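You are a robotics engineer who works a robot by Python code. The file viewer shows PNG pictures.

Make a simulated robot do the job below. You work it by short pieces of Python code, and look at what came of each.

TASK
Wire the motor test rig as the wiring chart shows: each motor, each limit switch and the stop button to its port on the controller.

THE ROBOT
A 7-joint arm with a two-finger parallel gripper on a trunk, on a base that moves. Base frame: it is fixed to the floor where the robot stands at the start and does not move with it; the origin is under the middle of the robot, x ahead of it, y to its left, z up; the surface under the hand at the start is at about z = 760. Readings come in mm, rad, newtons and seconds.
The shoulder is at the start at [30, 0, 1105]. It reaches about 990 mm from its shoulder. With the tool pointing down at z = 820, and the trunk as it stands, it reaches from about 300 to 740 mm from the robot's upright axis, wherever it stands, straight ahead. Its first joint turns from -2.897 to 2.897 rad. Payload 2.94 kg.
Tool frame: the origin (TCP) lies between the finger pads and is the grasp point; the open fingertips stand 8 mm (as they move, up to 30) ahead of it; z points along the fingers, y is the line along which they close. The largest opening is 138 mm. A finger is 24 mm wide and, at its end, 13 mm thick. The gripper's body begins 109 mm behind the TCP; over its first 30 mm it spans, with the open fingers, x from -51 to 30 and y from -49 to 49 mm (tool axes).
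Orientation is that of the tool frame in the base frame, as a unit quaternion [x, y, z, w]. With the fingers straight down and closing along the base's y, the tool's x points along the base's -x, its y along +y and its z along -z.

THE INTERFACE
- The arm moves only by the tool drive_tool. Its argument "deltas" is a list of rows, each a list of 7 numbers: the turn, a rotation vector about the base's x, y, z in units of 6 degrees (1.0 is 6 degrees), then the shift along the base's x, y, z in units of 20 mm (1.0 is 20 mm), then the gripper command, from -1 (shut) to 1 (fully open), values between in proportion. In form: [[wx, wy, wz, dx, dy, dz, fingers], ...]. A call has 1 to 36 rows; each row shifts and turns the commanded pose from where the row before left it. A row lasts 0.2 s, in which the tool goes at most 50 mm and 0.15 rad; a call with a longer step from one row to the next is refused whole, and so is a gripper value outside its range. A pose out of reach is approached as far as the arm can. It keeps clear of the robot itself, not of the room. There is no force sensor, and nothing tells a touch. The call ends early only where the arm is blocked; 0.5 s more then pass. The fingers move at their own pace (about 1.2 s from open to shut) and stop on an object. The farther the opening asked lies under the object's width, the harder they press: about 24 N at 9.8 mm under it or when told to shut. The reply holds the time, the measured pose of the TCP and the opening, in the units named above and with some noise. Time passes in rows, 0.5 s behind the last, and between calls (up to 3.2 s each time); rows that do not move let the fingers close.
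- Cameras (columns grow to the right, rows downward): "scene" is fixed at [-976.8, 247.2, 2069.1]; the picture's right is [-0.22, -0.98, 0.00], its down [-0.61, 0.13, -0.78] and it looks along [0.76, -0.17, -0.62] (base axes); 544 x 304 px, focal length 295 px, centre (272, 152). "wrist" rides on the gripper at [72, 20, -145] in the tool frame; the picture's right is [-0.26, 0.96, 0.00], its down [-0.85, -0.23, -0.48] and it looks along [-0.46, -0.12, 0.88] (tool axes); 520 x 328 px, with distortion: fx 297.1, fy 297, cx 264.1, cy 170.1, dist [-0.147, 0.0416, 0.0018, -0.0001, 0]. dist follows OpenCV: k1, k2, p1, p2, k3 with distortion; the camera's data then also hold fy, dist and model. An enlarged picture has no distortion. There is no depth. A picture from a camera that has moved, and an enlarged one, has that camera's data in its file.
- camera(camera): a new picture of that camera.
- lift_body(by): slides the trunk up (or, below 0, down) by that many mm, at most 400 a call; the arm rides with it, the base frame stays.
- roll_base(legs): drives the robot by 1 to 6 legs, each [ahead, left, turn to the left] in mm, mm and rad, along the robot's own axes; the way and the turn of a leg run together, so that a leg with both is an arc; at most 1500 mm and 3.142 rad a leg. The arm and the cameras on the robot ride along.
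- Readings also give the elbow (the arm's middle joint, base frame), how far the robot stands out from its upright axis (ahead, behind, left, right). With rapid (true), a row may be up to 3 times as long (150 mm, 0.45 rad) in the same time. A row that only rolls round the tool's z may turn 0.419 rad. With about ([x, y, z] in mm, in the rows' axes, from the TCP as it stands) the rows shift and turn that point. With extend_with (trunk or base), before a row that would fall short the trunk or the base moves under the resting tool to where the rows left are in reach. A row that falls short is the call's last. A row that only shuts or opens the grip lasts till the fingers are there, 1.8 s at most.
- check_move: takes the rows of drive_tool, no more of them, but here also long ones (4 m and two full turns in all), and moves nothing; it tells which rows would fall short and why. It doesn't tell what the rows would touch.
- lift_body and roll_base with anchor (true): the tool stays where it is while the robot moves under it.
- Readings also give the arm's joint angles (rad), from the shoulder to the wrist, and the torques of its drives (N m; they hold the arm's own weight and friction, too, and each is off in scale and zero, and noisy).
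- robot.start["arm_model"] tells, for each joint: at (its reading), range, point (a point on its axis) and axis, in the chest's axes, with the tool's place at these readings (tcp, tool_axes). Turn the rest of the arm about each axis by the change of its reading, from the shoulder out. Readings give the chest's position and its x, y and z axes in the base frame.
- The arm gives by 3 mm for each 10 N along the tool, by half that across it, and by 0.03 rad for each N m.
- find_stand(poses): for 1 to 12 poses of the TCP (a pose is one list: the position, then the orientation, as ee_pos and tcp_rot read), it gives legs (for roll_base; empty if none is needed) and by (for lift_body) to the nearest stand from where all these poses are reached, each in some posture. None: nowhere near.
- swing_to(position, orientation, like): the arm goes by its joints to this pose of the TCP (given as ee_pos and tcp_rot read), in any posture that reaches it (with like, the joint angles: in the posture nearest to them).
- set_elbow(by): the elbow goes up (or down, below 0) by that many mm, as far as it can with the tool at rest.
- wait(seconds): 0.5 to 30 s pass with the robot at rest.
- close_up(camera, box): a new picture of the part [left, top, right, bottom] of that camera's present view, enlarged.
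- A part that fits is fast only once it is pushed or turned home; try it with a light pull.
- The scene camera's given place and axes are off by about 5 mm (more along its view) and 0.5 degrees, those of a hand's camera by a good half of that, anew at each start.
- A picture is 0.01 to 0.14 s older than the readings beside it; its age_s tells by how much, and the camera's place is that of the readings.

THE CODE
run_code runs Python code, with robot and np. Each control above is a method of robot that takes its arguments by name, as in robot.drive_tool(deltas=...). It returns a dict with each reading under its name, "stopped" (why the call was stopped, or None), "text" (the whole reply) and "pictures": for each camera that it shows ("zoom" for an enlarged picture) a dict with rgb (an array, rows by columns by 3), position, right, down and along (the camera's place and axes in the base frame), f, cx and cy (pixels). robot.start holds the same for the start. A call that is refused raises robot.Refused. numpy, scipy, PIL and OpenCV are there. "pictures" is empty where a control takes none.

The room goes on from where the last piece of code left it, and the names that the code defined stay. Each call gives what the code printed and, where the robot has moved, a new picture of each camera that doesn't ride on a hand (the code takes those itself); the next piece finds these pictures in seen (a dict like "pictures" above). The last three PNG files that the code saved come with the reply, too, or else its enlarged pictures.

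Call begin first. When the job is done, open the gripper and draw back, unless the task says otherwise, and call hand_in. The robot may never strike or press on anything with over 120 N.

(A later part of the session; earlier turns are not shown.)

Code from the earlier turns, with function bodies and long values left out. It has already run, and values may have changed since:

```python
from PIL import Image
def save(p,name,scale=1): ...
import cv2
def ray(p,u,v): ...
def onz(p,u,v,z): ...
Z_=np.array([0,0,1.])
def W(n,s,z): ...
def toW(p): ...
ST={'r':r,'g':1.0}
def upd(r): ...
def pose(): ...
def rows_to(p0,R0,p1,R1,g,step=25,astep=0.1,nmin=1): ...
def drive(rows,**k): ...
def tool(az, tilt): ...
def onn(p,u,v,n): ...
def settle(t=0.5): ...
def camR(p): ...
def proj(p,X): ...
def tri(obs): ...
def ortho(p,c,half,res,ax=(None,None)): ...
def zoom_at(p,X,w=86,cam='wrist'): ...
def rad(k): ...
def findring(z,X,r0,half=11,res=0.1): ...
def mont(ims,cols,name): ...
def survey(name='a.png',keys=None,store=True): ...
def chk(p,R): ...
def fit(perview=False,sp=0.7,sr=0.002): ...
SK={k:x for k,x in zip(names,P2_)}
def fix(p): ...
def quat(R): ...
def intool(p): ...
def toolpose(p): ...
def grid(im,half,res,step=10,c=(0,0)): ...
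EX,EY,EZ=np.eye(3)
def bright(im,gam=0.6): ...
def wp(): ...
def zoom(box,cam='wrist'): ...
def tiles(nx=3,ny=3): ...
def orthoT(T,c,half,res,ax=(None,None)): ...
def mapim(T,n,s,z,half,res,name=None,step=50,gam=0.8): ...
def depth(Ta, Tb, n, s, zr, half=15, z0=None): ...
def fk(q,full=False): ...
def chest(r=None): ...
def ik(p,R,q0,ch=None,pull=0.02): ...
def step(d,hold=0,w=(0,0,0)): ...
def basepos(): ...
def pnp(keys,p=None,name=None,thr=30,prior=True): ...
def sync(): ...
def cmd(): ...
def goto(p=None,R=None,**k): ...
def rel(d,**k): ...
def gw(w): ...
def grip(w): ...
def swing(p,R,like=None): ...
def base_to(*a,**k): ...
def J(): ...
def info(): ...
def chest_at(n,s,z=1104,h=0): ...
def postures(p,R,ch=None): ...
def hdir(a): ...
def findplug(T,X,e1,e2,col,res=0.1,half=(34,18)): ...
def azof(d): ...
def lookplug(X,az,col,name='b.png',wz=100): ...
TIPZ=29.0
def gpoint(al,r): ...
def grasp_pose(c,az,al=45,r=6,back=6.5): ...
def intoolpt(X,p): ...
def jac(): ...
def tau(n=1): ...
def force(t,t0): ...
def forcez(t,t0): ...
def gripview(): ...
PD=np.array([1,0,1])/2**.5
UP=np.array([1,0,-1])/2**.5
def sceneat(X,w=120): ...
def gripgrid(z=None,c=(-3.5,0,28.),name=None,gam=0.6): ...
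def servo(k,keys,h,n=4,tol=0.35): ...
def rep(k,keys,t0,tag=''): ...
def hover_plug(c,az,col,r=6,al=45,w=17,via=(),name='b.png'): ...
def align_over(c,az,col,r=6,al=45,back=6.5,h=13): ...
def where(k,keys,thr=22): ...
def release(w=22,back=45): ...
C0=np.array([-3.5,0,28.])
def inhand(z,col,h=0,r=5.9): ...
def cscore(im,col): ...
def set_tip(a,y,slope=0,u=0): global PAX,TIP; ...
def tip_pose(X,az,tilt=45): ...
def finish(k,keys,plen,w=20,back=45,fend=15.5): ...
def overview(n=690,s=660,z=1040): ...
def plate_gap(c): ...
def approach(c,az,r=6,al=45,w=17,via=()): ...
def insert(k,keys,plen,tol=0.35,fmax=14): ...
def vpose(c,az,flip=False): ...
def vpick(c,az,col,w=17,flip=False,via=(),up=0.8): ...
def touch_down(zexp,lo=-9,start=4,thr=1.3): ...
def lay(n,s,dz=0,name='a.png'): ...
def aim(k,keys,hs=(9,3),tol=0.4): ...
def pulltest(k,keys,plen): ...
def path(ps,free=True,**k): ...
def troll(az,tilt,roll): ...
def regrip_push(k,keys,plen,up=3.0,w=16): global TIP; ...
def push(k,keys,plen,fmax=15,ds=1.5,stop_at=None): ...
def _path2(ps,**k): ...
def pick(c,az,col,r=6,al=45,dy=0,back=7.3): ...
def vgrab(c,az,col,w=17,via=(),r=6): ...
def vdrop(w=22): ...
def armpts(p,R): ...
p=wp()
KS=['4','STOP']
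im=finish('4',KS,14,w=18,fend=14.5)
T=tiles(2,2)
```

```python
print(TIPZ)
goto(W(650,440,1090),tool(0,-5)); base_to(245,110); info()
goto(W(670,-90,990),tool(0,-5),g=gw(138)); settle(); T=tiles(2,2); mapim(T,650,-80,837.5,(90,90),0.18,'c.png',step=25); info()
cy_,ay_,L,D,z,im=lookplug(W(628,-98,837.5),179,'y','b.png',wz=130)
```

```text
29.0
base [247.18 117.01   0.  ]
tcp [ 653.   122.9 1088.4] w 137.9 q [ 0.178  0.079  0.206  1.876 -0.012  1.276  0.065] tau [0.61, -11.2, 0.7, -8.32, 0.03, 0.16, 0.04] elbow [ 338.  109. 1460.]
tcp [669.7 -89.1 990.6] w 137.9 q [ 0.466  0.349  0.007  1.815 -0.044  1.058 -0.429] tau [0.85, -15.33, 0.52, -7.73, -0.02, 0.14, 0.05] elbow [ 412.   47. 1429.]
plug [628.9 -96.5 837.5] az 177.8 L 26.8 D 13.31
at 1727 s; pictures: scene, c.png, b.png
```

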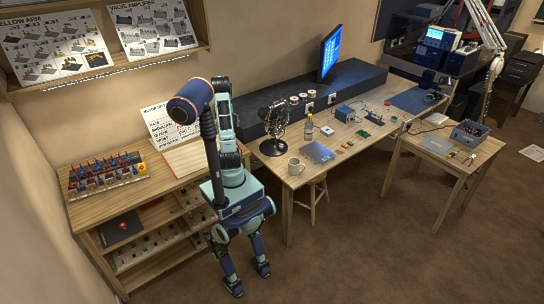

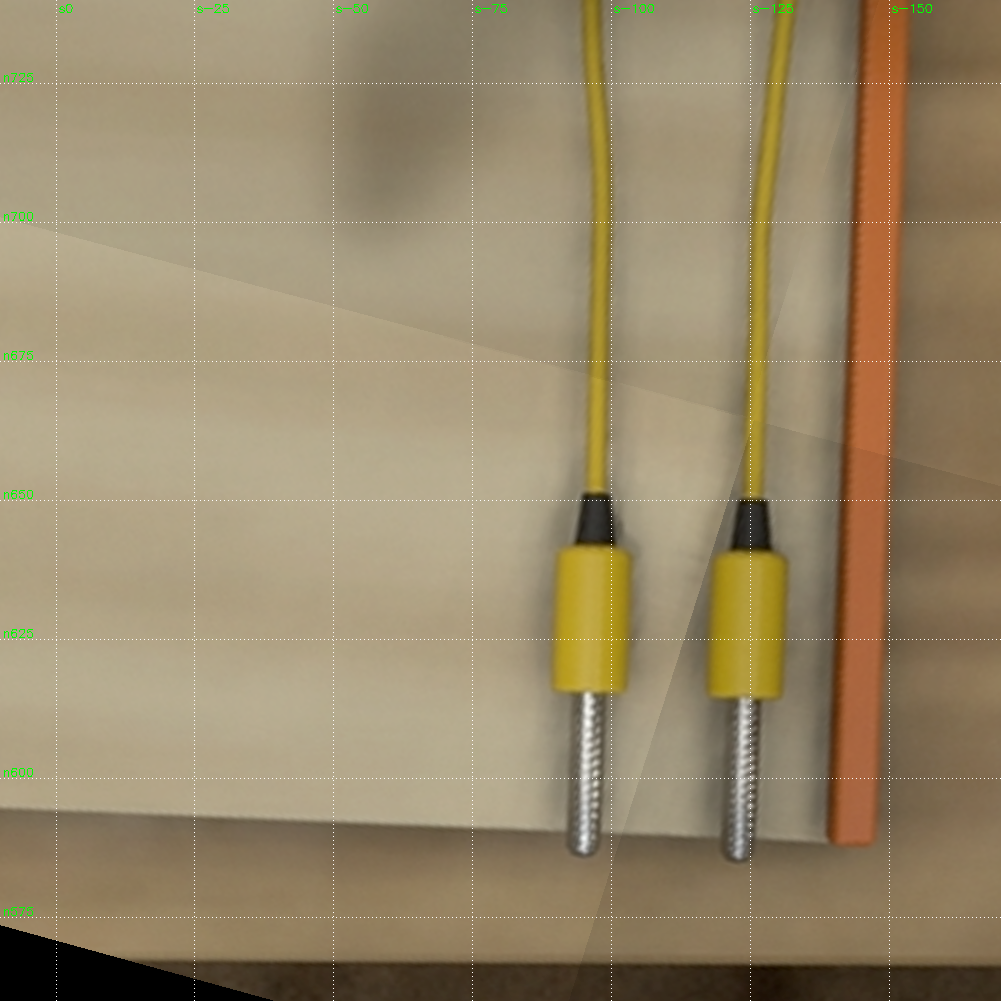

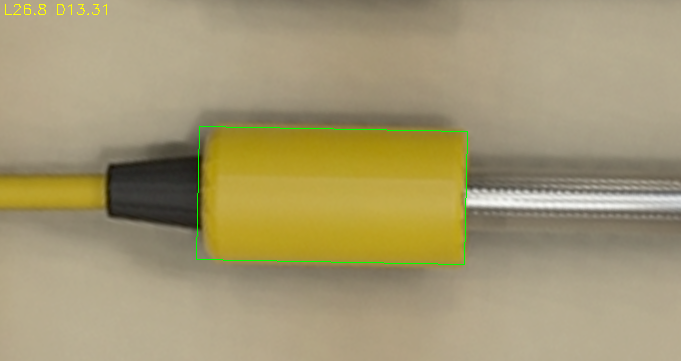

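```python
RY=6.9
cy_,ay_,L,D,z,im=lookplug(W(628,-97,836.4),178,'y','b.png',wz=130); az=azof(ay_); c=cy_
GB2=[190,76,330,164]
def gridy(h=0,name=None,z=None):
    z=z or zoom(GB2); im=bright(ortho(intool(z),C0+UP*(RY-6-h)+PD*15,(38,14),0.06,(PD,EY)),0.6)
    im=im.copy()
    for a in range(-20,55,5):
        i=int((a-15+38)/0.06); im[::4,i]=255; cv2.putText(im,str(a),(i+2,12),0,0.4,(255,255,0),1)
    for y in range(-10,11,5):
        j=int((y+14)/0.06); im[j,::4]=255; cv2.putText(im,str(y),(2,j-2),0,0.4,(255,255,0),1)
    if name: Image.fromarray(im).save(name)
    return im
pg,Rg=grasp_pose(c,az,45,RY); armpts(pg,Rg)
approach(c,az,RY,45,17.5,via=[(W(660,-95,990),tool(0,-25))]); settle(); info()
pg,Rg=align_over(c,az,'y',RY,45,7.8,h=17)
m,im=inhand(gripview(),'y',17+2-(RY-6),RY-.1); print(m); mont([im,gridy(19)],1,'a.png'); save(wp(),'c.png',2)
```

```text
plug [629.  -96.6 836.4] az 178.0 L 26.9 D 13.30
q [ 0.38  1.01  0.01  1.31 -0.24  1.58 -0.24] err 0.0 [[579.0, -4.0, 1264.0], [677.0, -42.0, 1213.0], [840.0, -104.0, 1051.0], [790.0, -103.0, 1001.0]]
tcp [653.  -95.5 929.7] w 17.5 q [ 0.337  0.906 -0.054  1.288 -0.202  1.698 -0.297] tau [0.84, -21.78, -0.18, -6.39, -0.34, 1.22, 0.06] elbow [ 562.   15. 1297.]
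{'apex': np.float64(17.62), 'rear': np.float64(-11.36), 'y': np.float64(-1.0), 'slope': np.float64(0.009)}
at 1733 s; pictures: scene, b.png, a.png, c.png
```

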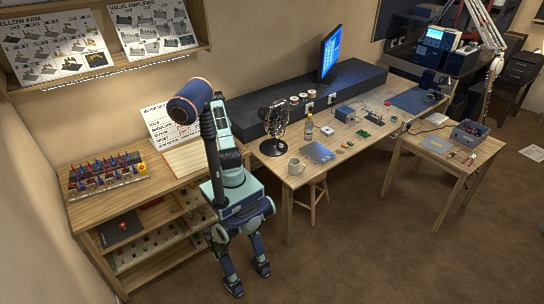

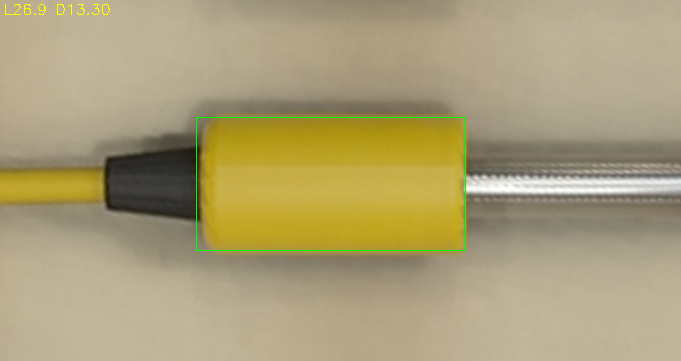

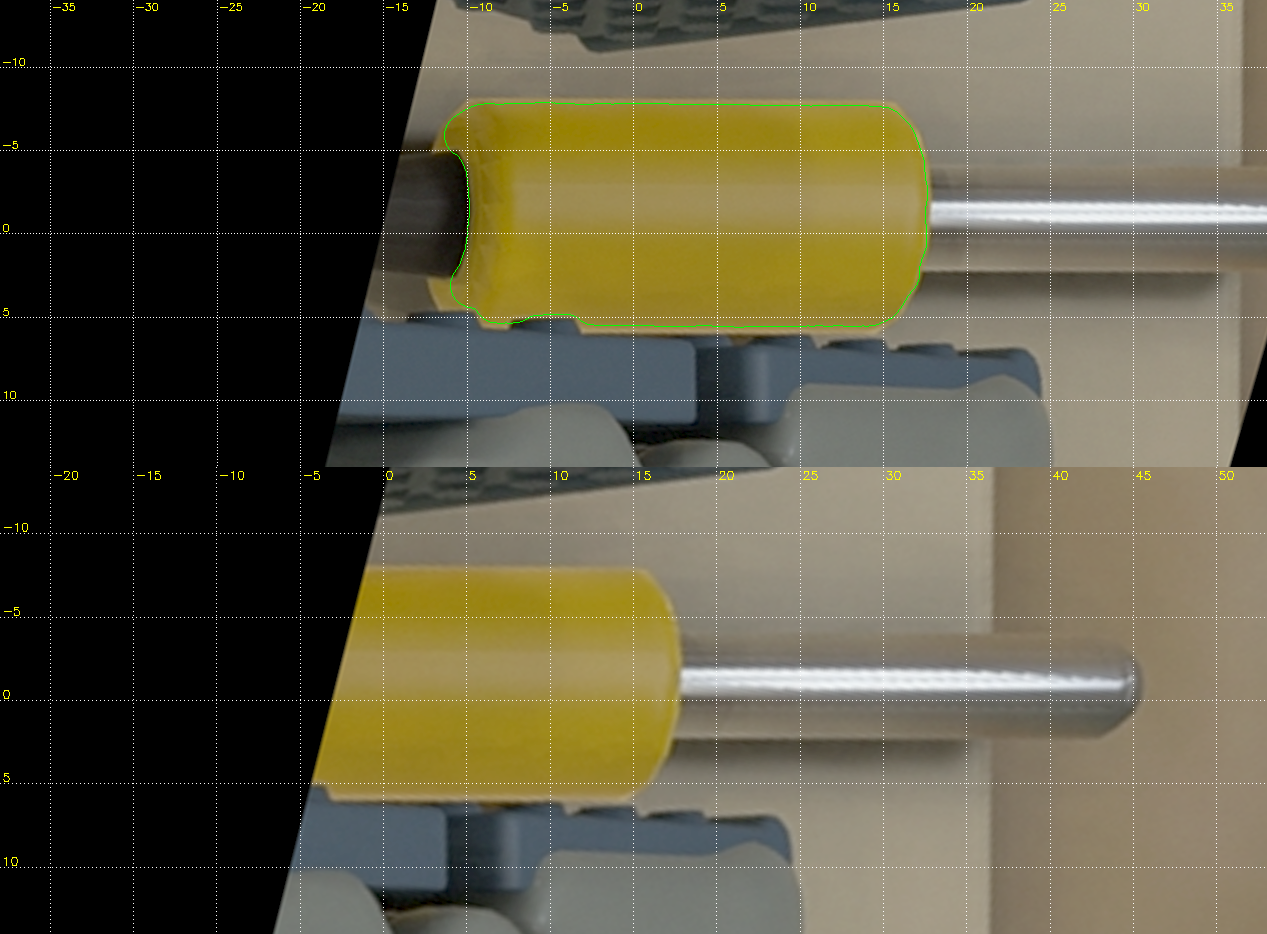

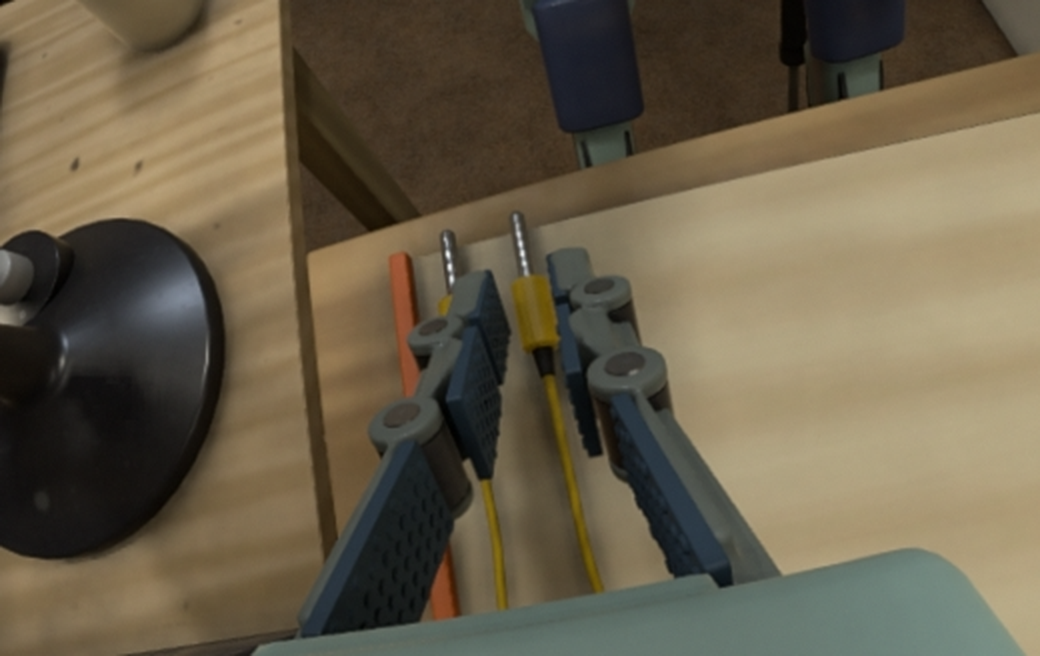

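```python
RY=7.0
rel(Rg[:,1]*-0.3)
h=touch_down(pg[2],thr=1.3); m,im=inhand(gripview(),'y',-1,RY-.1); print(m); mont([im,gridy(0)],1,'a.png'); save(zoom([170,80,340,187]),'c.png',2)
```

```text
touch at -1.7 [0.3, 0.1, -0.1, 0.6, 0.1, 0.3, 0.3, -0.1, 0.2, 0.6, 2.9]
{'apex': np.float64(18.4), 'rear': np.float64(-11.18), 'y': np.float64(0.16), 'slope': np.float64(0.011)}
at 1740 s; pictures: scene, a.png, c.png
```

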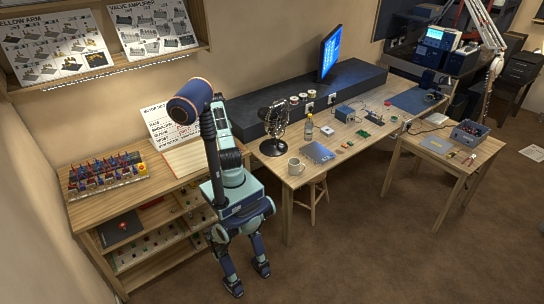

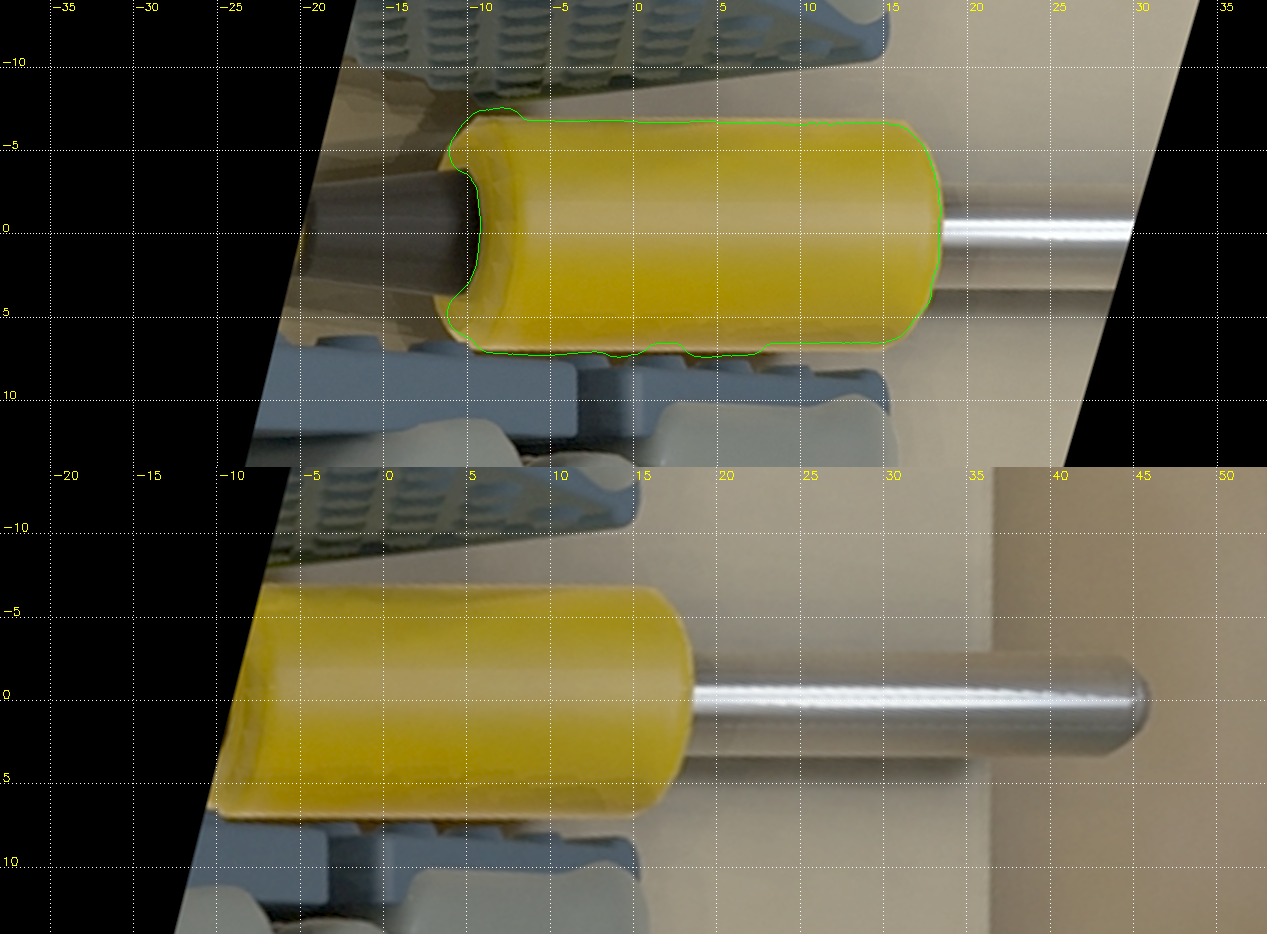

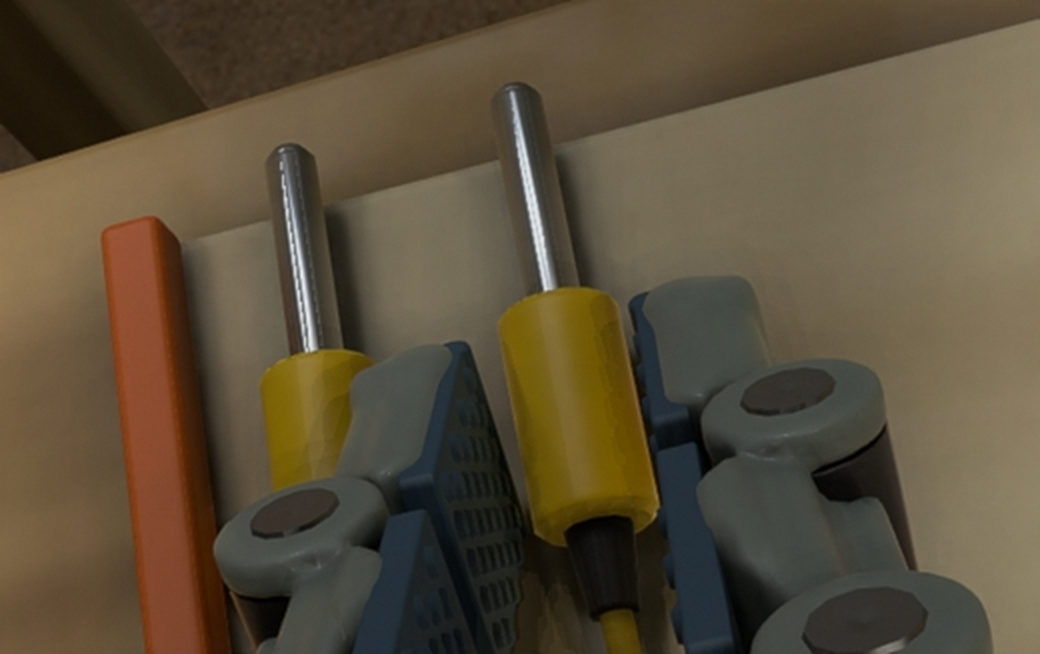

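```python
w=grip(0); rel([0,0,25],step=6); settle(); m,im=inhand(gripview(),'y',-1,RY-.1); print(w,m); mont([im,gridy(0)],1,'a.png'); info()
```

```text
14.0 {'apex': np.float64(18.34), 'rear': np.float64(-10.58), 'y': np.float64(0.09), 'slope': np.float64(0.032)}
tcp [647.8 -97.  882.9] w 14.0 q [ 0.339  0.972 -0.058  1.309 -0.199  1.611 -0.281] tau [0.47, -21.78, -0.08, -6.27, -0.39, 1.28, 0.03] elbow [ 575.    6. 1275.]
at 1743 s; pictures: scene, a.png
```

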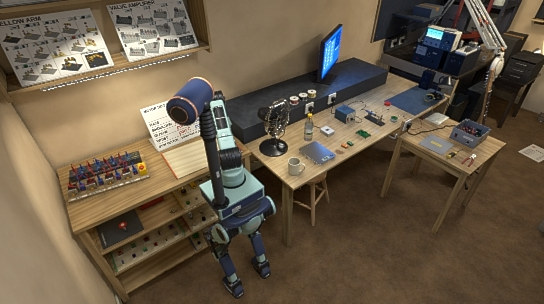

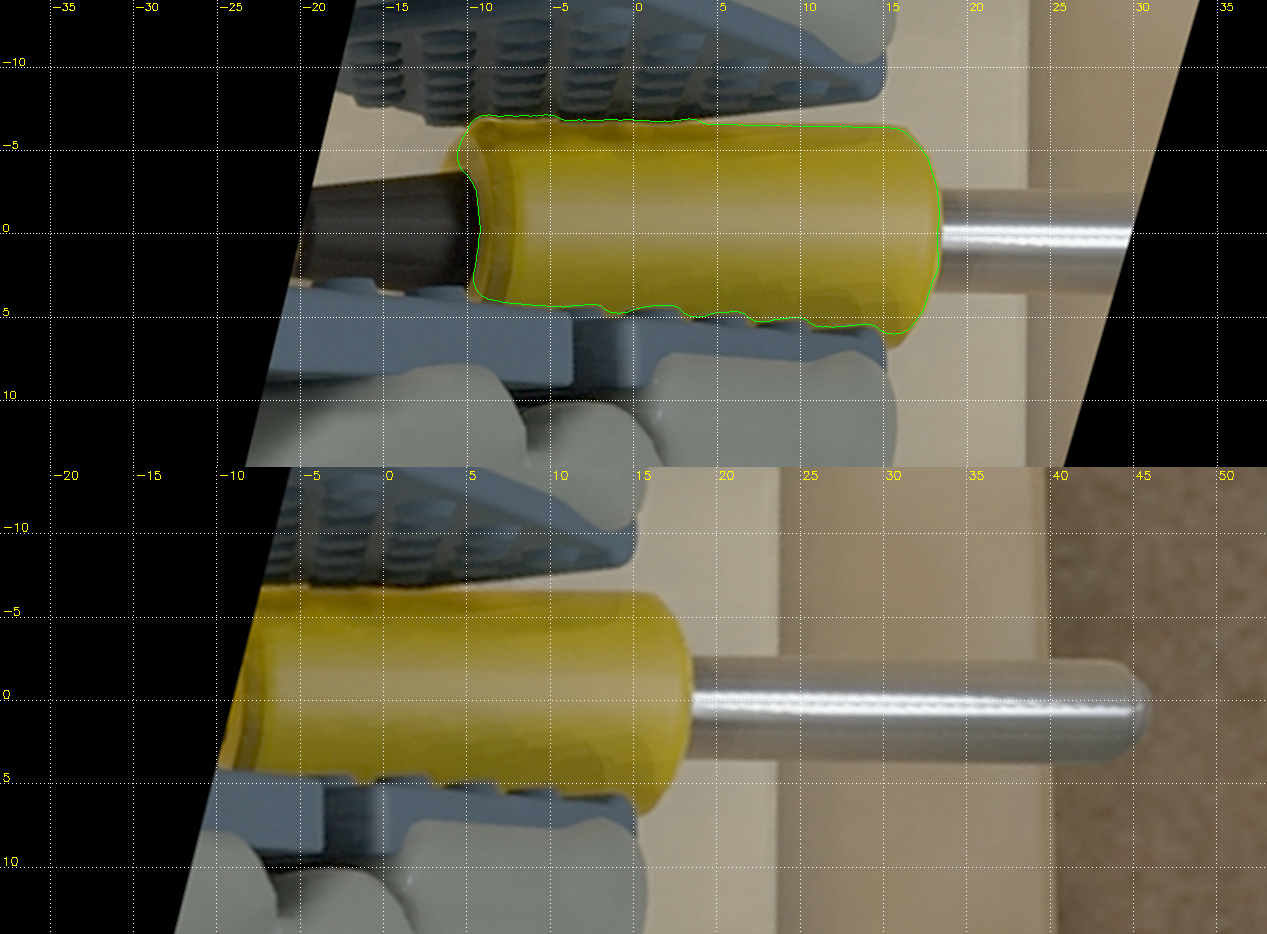

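```python
set_tip(45.1,0.7,0.012,1.0)
print(ST['r']['trunk travel left (down, up)'])
armpts(W(680,40,1310),tool(-20,-12)); armpts(W(680,40,1310),tool(-20,-5))
path([(W(670,-70,960),tool(-2,-38)),(W(700,-30,1060),tool(-5,-22)),(W(715,10,1160),tool(-10,-12)),(W(710,40,1230),tool(-15,-10))],step=10,astep=0.07); settle(1.0); info()
p=wp(); save(p,'a.png',2); save(sceneat(W(680,-20,950),130),'b.png',2)
```

```text
[-322.0, 131.0]
q [0.31 0.24 0.14 1.05 0.   2.   0.18] err 13.7 [[394.0, 83.0, 1443.0], [490.0, 65.0, 1507.0], [715.0, 24.0, 1572.0], [706.0, 28.0, 1503.0]]
q [ 0.19  0.21 -0.01  1.07  0.02  1.95  0.16] err 0.0 [[383.0, 95.0, 1447.0], [479.0, 76.0, 1512.0], [702.0, 32.0, 1581.0], [697.0, 34.0, 1511.0]]
tcp [ 710.8   39.8 1230.7] w 14.0 q [0.183 0.307 0.003 1.176 0.012 1.833 0.084] tau [0.64, -15.43, 0.5, -8.32, 0.05, 0.25, 0.03] elbow [ 415.   86. 1435.]
at 1754 s; pictures: scene, a.png, b.png
```

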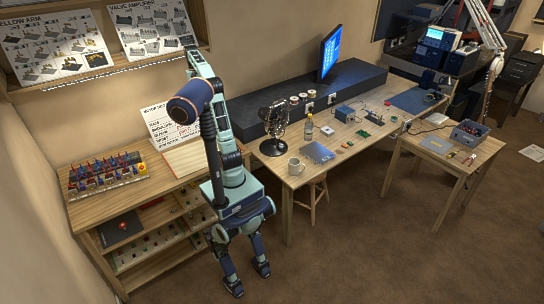

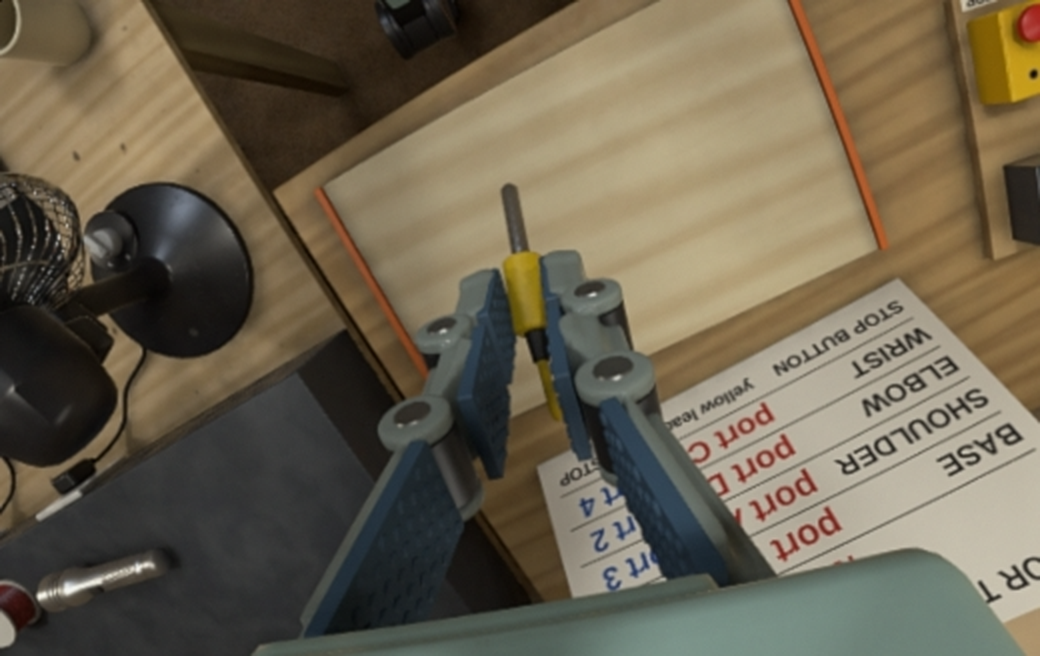

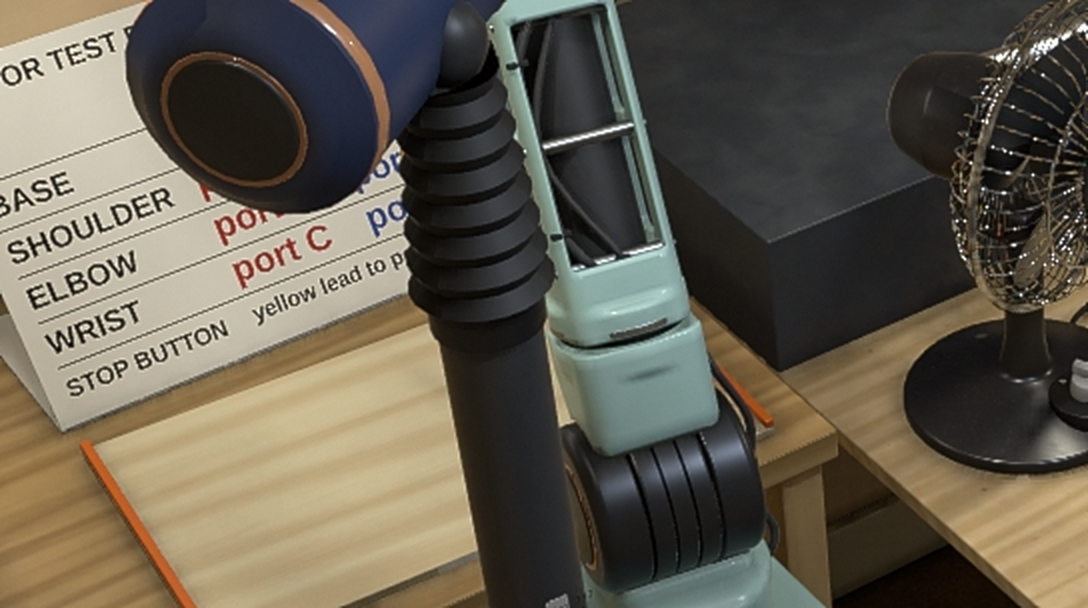

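```python
path([(W(690,50,1305),tool(-20,-3))],step=8); settle(1.0)
goto(W(650,230,1305),tool(-20,-3),step=9); settle(1.5); info()
p=wp(); save(p,'a.png',2); save(sceneat(W(700,230,950),100),'b.png',2)
```

```text
tcp [ 648.   230.8 1306.3] w 14.0 q [-0.122  0.101  0.175  1.218  0.019  1.864  0.648] tau [0.67, -11.56, 0.73, -8.22, 0.09, 0.07, 0.04] elbow [ 346.  126. 1458.]
at 1767 s; pictures: scene, a.png, b.png
```

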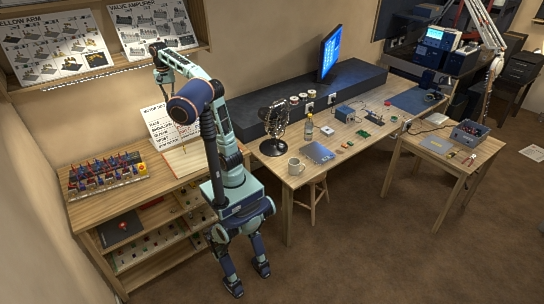

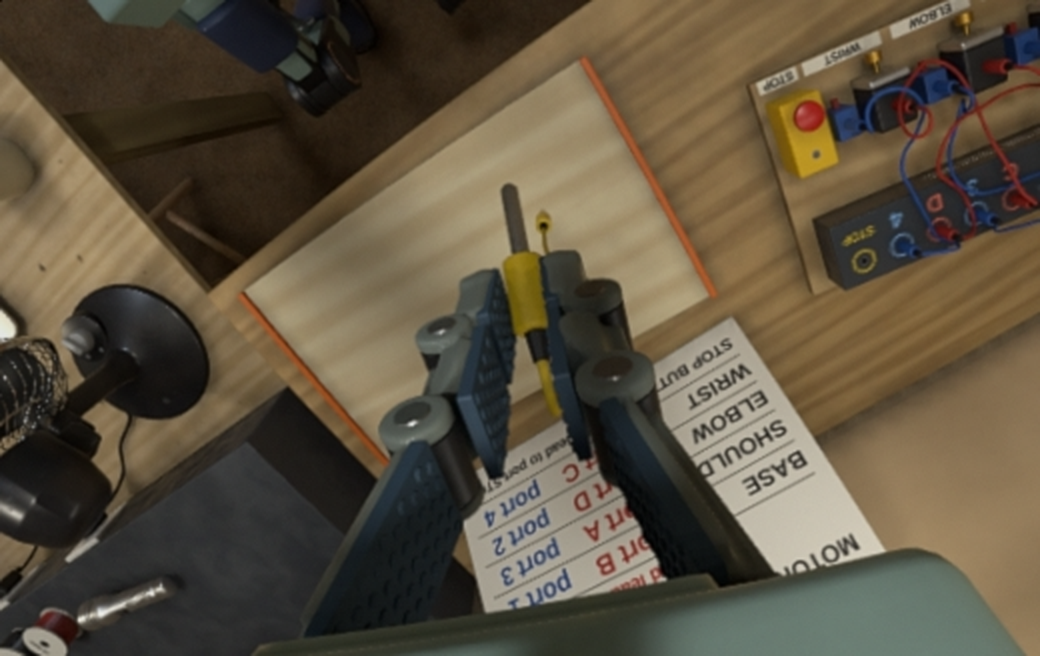

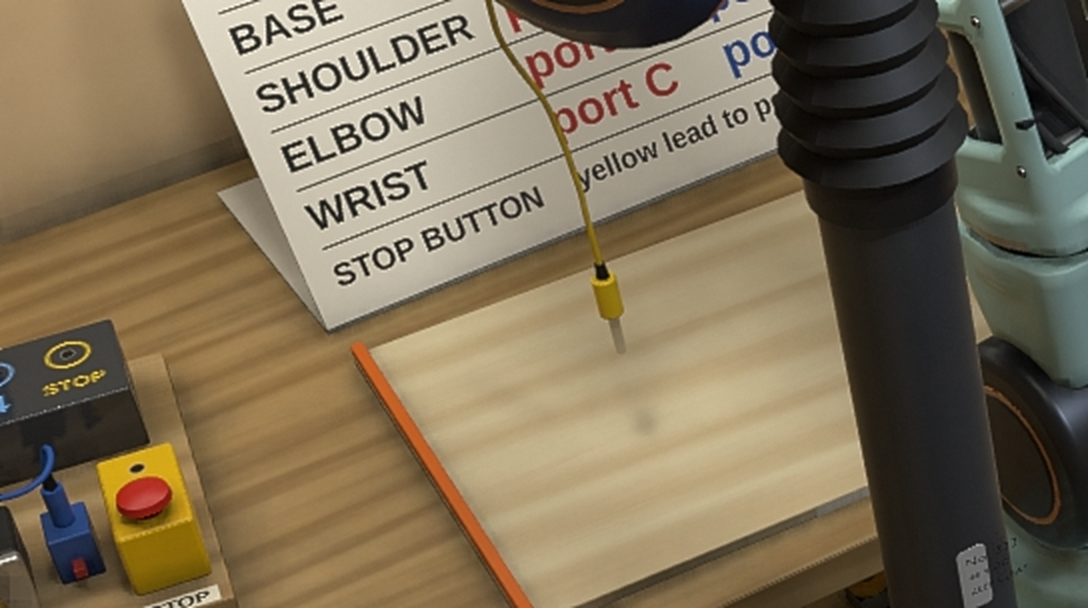

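```python
goto(W(605,200,1305),tool(-20,-4),step=9); base_to(245,390); info()
goto(W(605,470,1295),tool(-20,-8),step=9)
lay(605,510,dz=8); info(); save(sceneat(W(690,560,860),90),'b.png',2)
```

```text
base [243.416 377.712   0.007]
tcp [ 597.3  469.9 1304.9] w 14.0 q [-0.082 -0.035  0.14   1.374  0.047  1.859  0.581] tau [0.76, -9.12, 0.38, -8.27, 0.1, 0.06, 0.03] elbow [ 292.  386. 1461.]
tcp [ 625.7  649.6 1069. ] w 14.0 q [-0.363  0.269  0.29   1.703 -0.01   1.237  0.834] tau [0.67, -14.51, 1.12, -8.62, 0.11, 0.12, 0.0] elbow [ 389.  432. 1440.]
at 1786 s; pictures: scene, a.png, b.png
```

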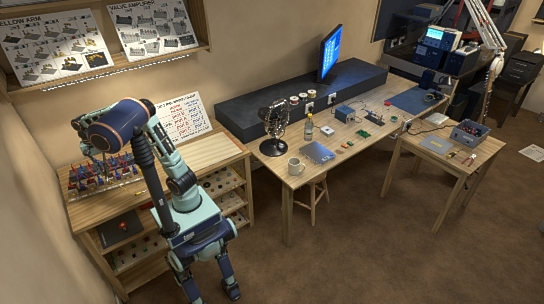

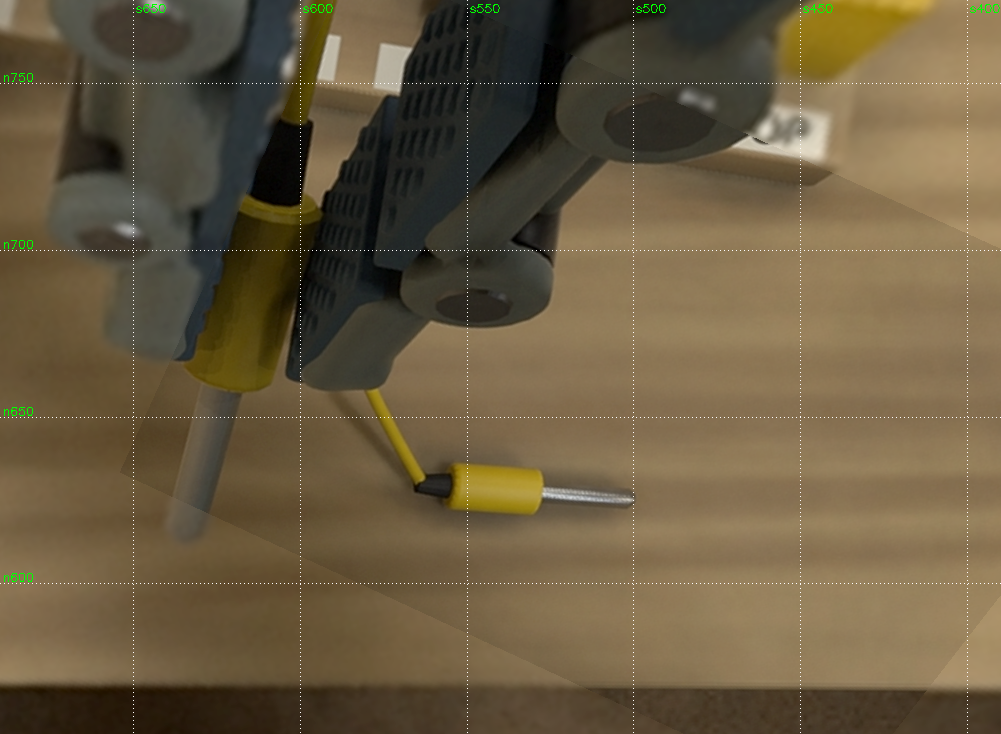

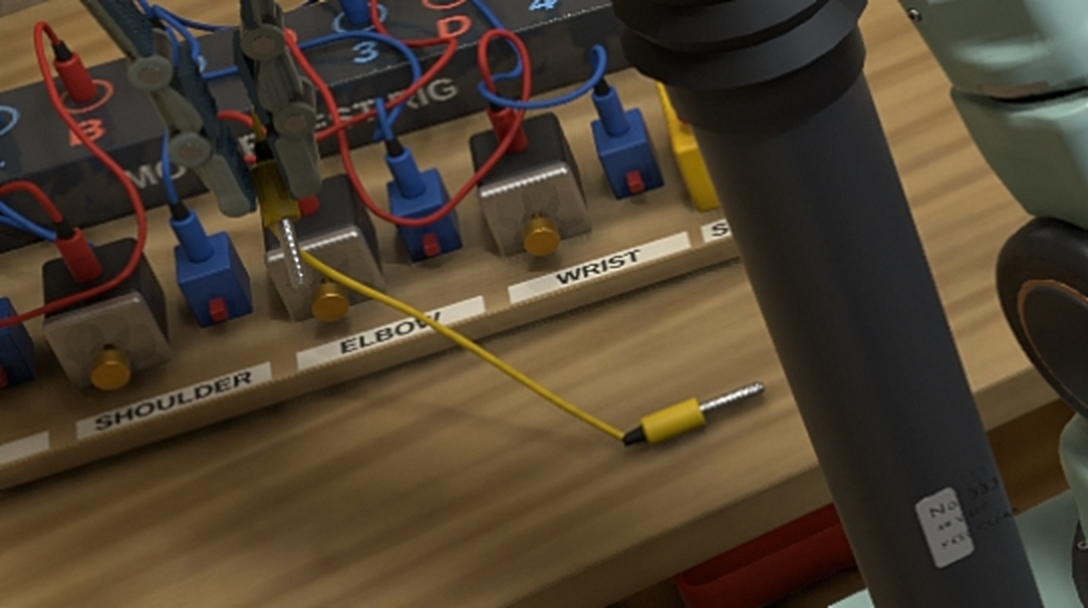

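```python
pt,Rt=tip_pose(SK['stop']+Z_*55,81); armpts(pt,Rt); armpts(*tip_pose(SK['stop']-Z_*30,81))
path([(W(660,570,1080),tool(30,0)),(W(725,495,1065),tool(70,20)),(W(780,450,1040),tool(81,40)),(pt,Rt)],step=9,astep=0.06); settle(1.0); info()
p=wp(); save(p,'a.png',2); save(sceneat(W(740,500,880),90),'b.png',2); gridy(0,'c.png')
```

```text
q [ 0.37  0.57  0.13  1.7   0.81  1.12 -2.12] err 0.0 [[481.0, 306.0, 1387.0], [587.0, 282.0, 1343.0], [768.0, 247.0, 1192.0], [776.0, 296.0, 1143.0]]
q [ 0.38  0.72  0.15  1.73  0.86  0.99 -2.27] err 0.0 [[518.0, 289.0, 1351.0], [615.0, 269.0, 1288.0], [768.0, 247.0, 1107.0], [776.0, 296.0, 1058.0]]
tcp [ 800.1  437.4 1000.5] w 14.0 q [ 0.497  0.578  0.307  1.7    0.721  1.061 -2.065] tau [0.75, -17.68, 2.58, -7.29, 1.0, 0.59, 0.01] elbow [ 480.  282. 1388.]
at 1796 s; pictures: scene, a.png, b.png, c.png
```

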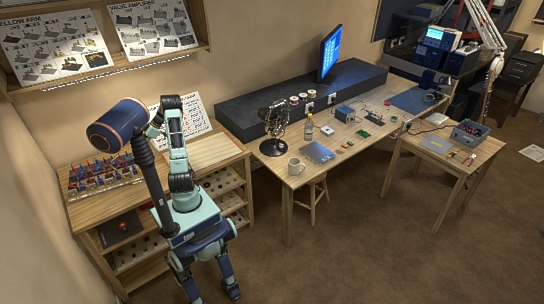

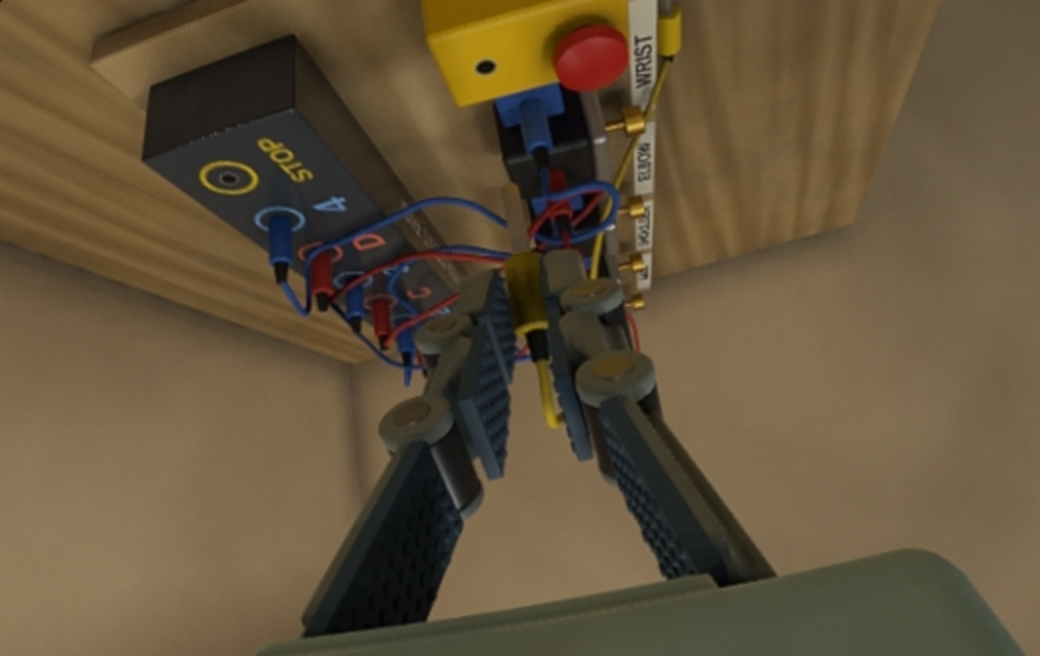

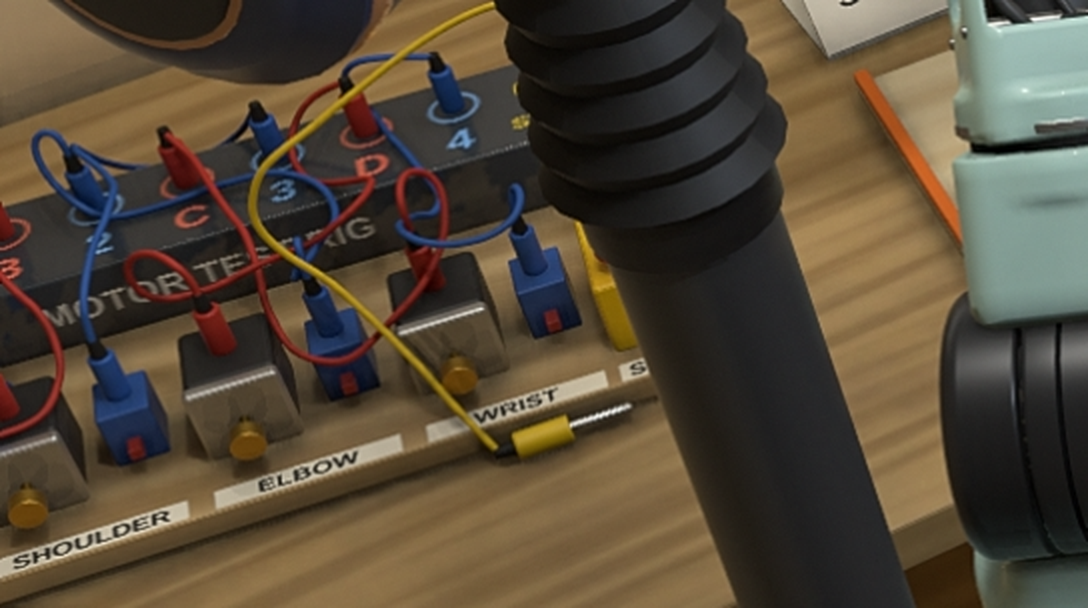

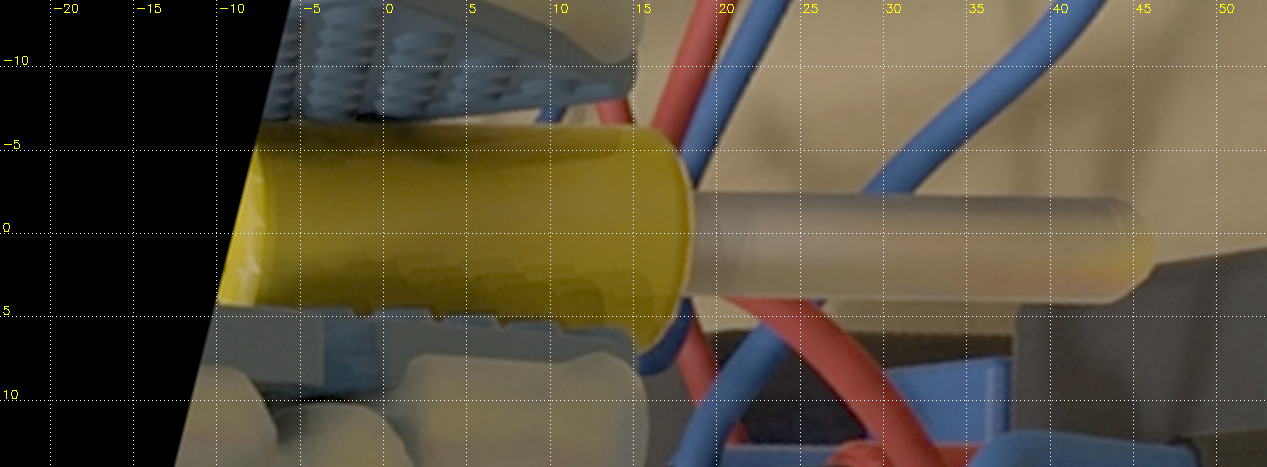

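```python
set_tip(45.1,1.0,0.018,1.0)
goto(*tip_pose(SK['stop']+Z_*22,81),step=7); settle(0.8)
KS=['stop','STOP']
d=aim('stop',KS,hs=(10,4),tol=0.35); info(); p=wp(); save(p,'a.png',2); Image.fromarray(bright(zoom_at(p,SK['stop']+Z_*10,100)['rgb'])).resize((1040,654)).save('b.png')
```

```text
start [-1.21  0.34 21.43] {'stop': 0.0, 'STOP': 0.0}
  h 10 [ 0.79 -0.15 10.91] 2 True 0.0
  h 4 [-0.07 -1.68  5.31] 2 True 0.0
  h 4 [-0.14 -0.05  3.51] 2 True 0.0
tcp [799.7 437.6 948.7] w 14.0 q [ 0.503  0.668  0.316  1.726  0.733  0.974 -2.145] tau [0.45, -18.09, 3.15, -6.51, 0.94, 0.59, 0.01] elbow [ 497.  272. 1367.]
at 1801 s; pictures: scene, a.png, b.png
```

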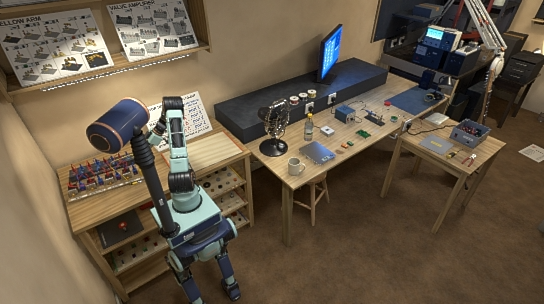

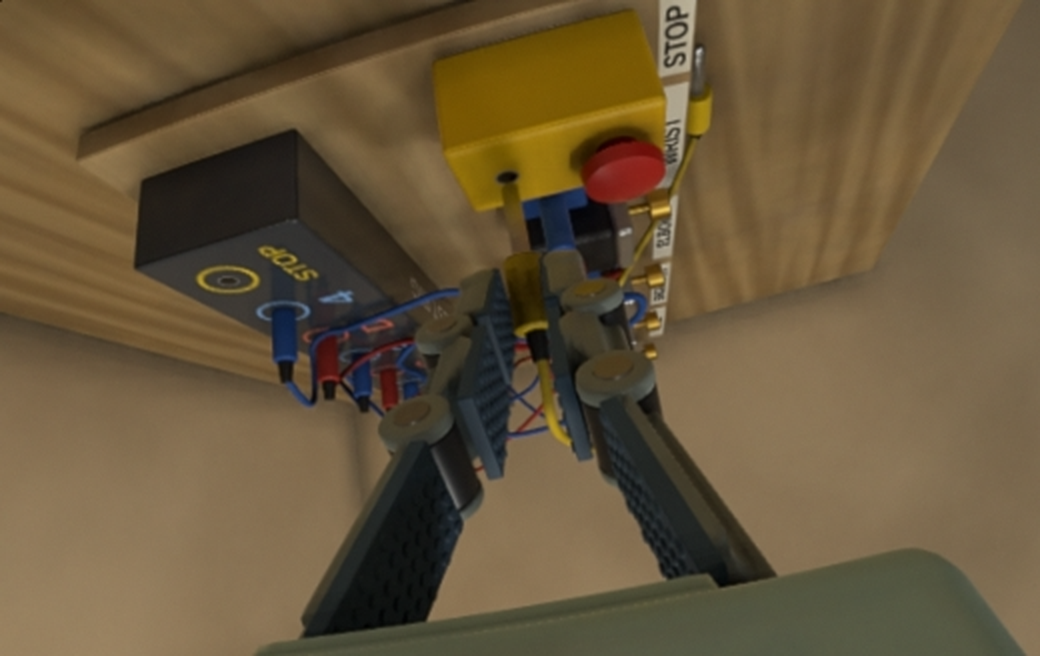

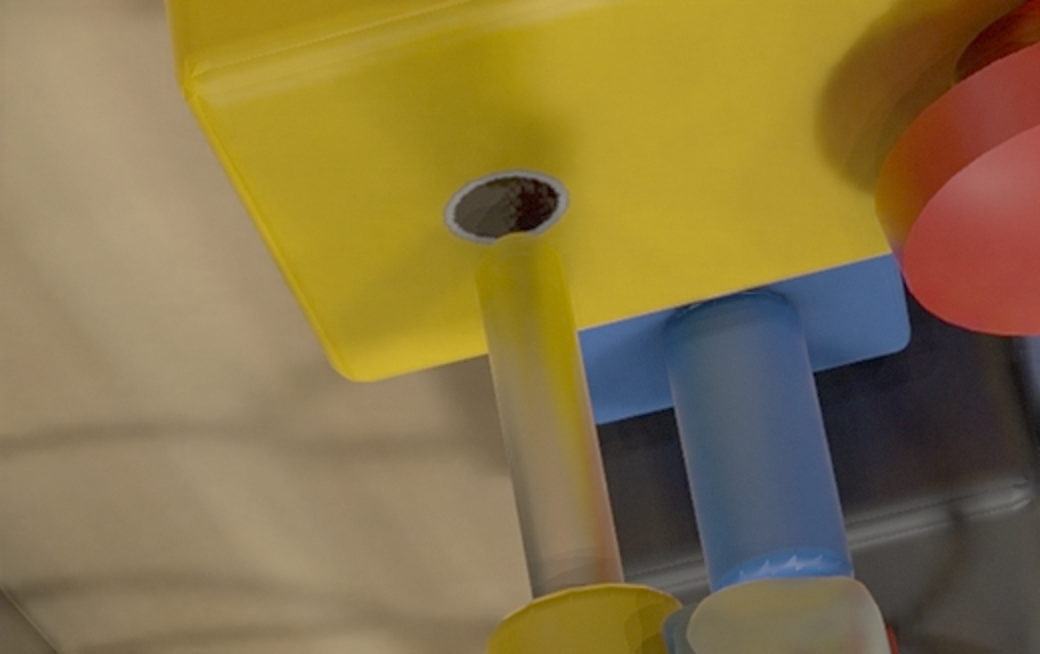

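```python
ok=push('stop',KS,30,fmax=14,stop_at=17); info(); p=wp(); save(p,'a.png',2); Image.fromarray(bright(zoom_at(p,SK['stop']+Z_*10+hdir(171)*10,110)['rgb'])).resize((1040,654)).save('b.png'); gridy(0,'c.png')
```

```text
(-0.5 -0.2 2.8|-0N 1) (0.1 0.6 1.4|-0N 1) (0.0 0.4 1.3|-0N 1) (0.0 0.6 0.4|-0N 1) (0.4 0.8 -1.1|-0N 1) (0.3 0.8 -2.1|0N 1) (-0.3 0.5 -3.9|-1N 1) (0.1 1.3 -5.5|-0N 1) (-1.0 0.4 -6.0|-1N 1) (-0.5 0.9 -7.7|-0N 1) (0.0 1.3 -9.8|2N 1) (-0.0 1.2 -10.2|2N 1) (-0.6 0.9 -11.1|4N 1) (-0.6 0.7 -12.5|5N 1) (-0.4 0.8 -14.0|4N 1) (0.7 1.8 -16.2|4N 1) (0.5 1.6 -17.4|4N 1)
tcp [800.5 436.9 927.3] w 14.0 q [ 0.51   0.71   0.321  1.731  0.74   0.939 -2.182] tau [0.61, -16.04, 2.9, -5.71, 0.45, 0.18, -0.02] elbow [ 504.  265. 1353.]
at 1810 s; pictures: scene, a.png, b.png, c.png
```

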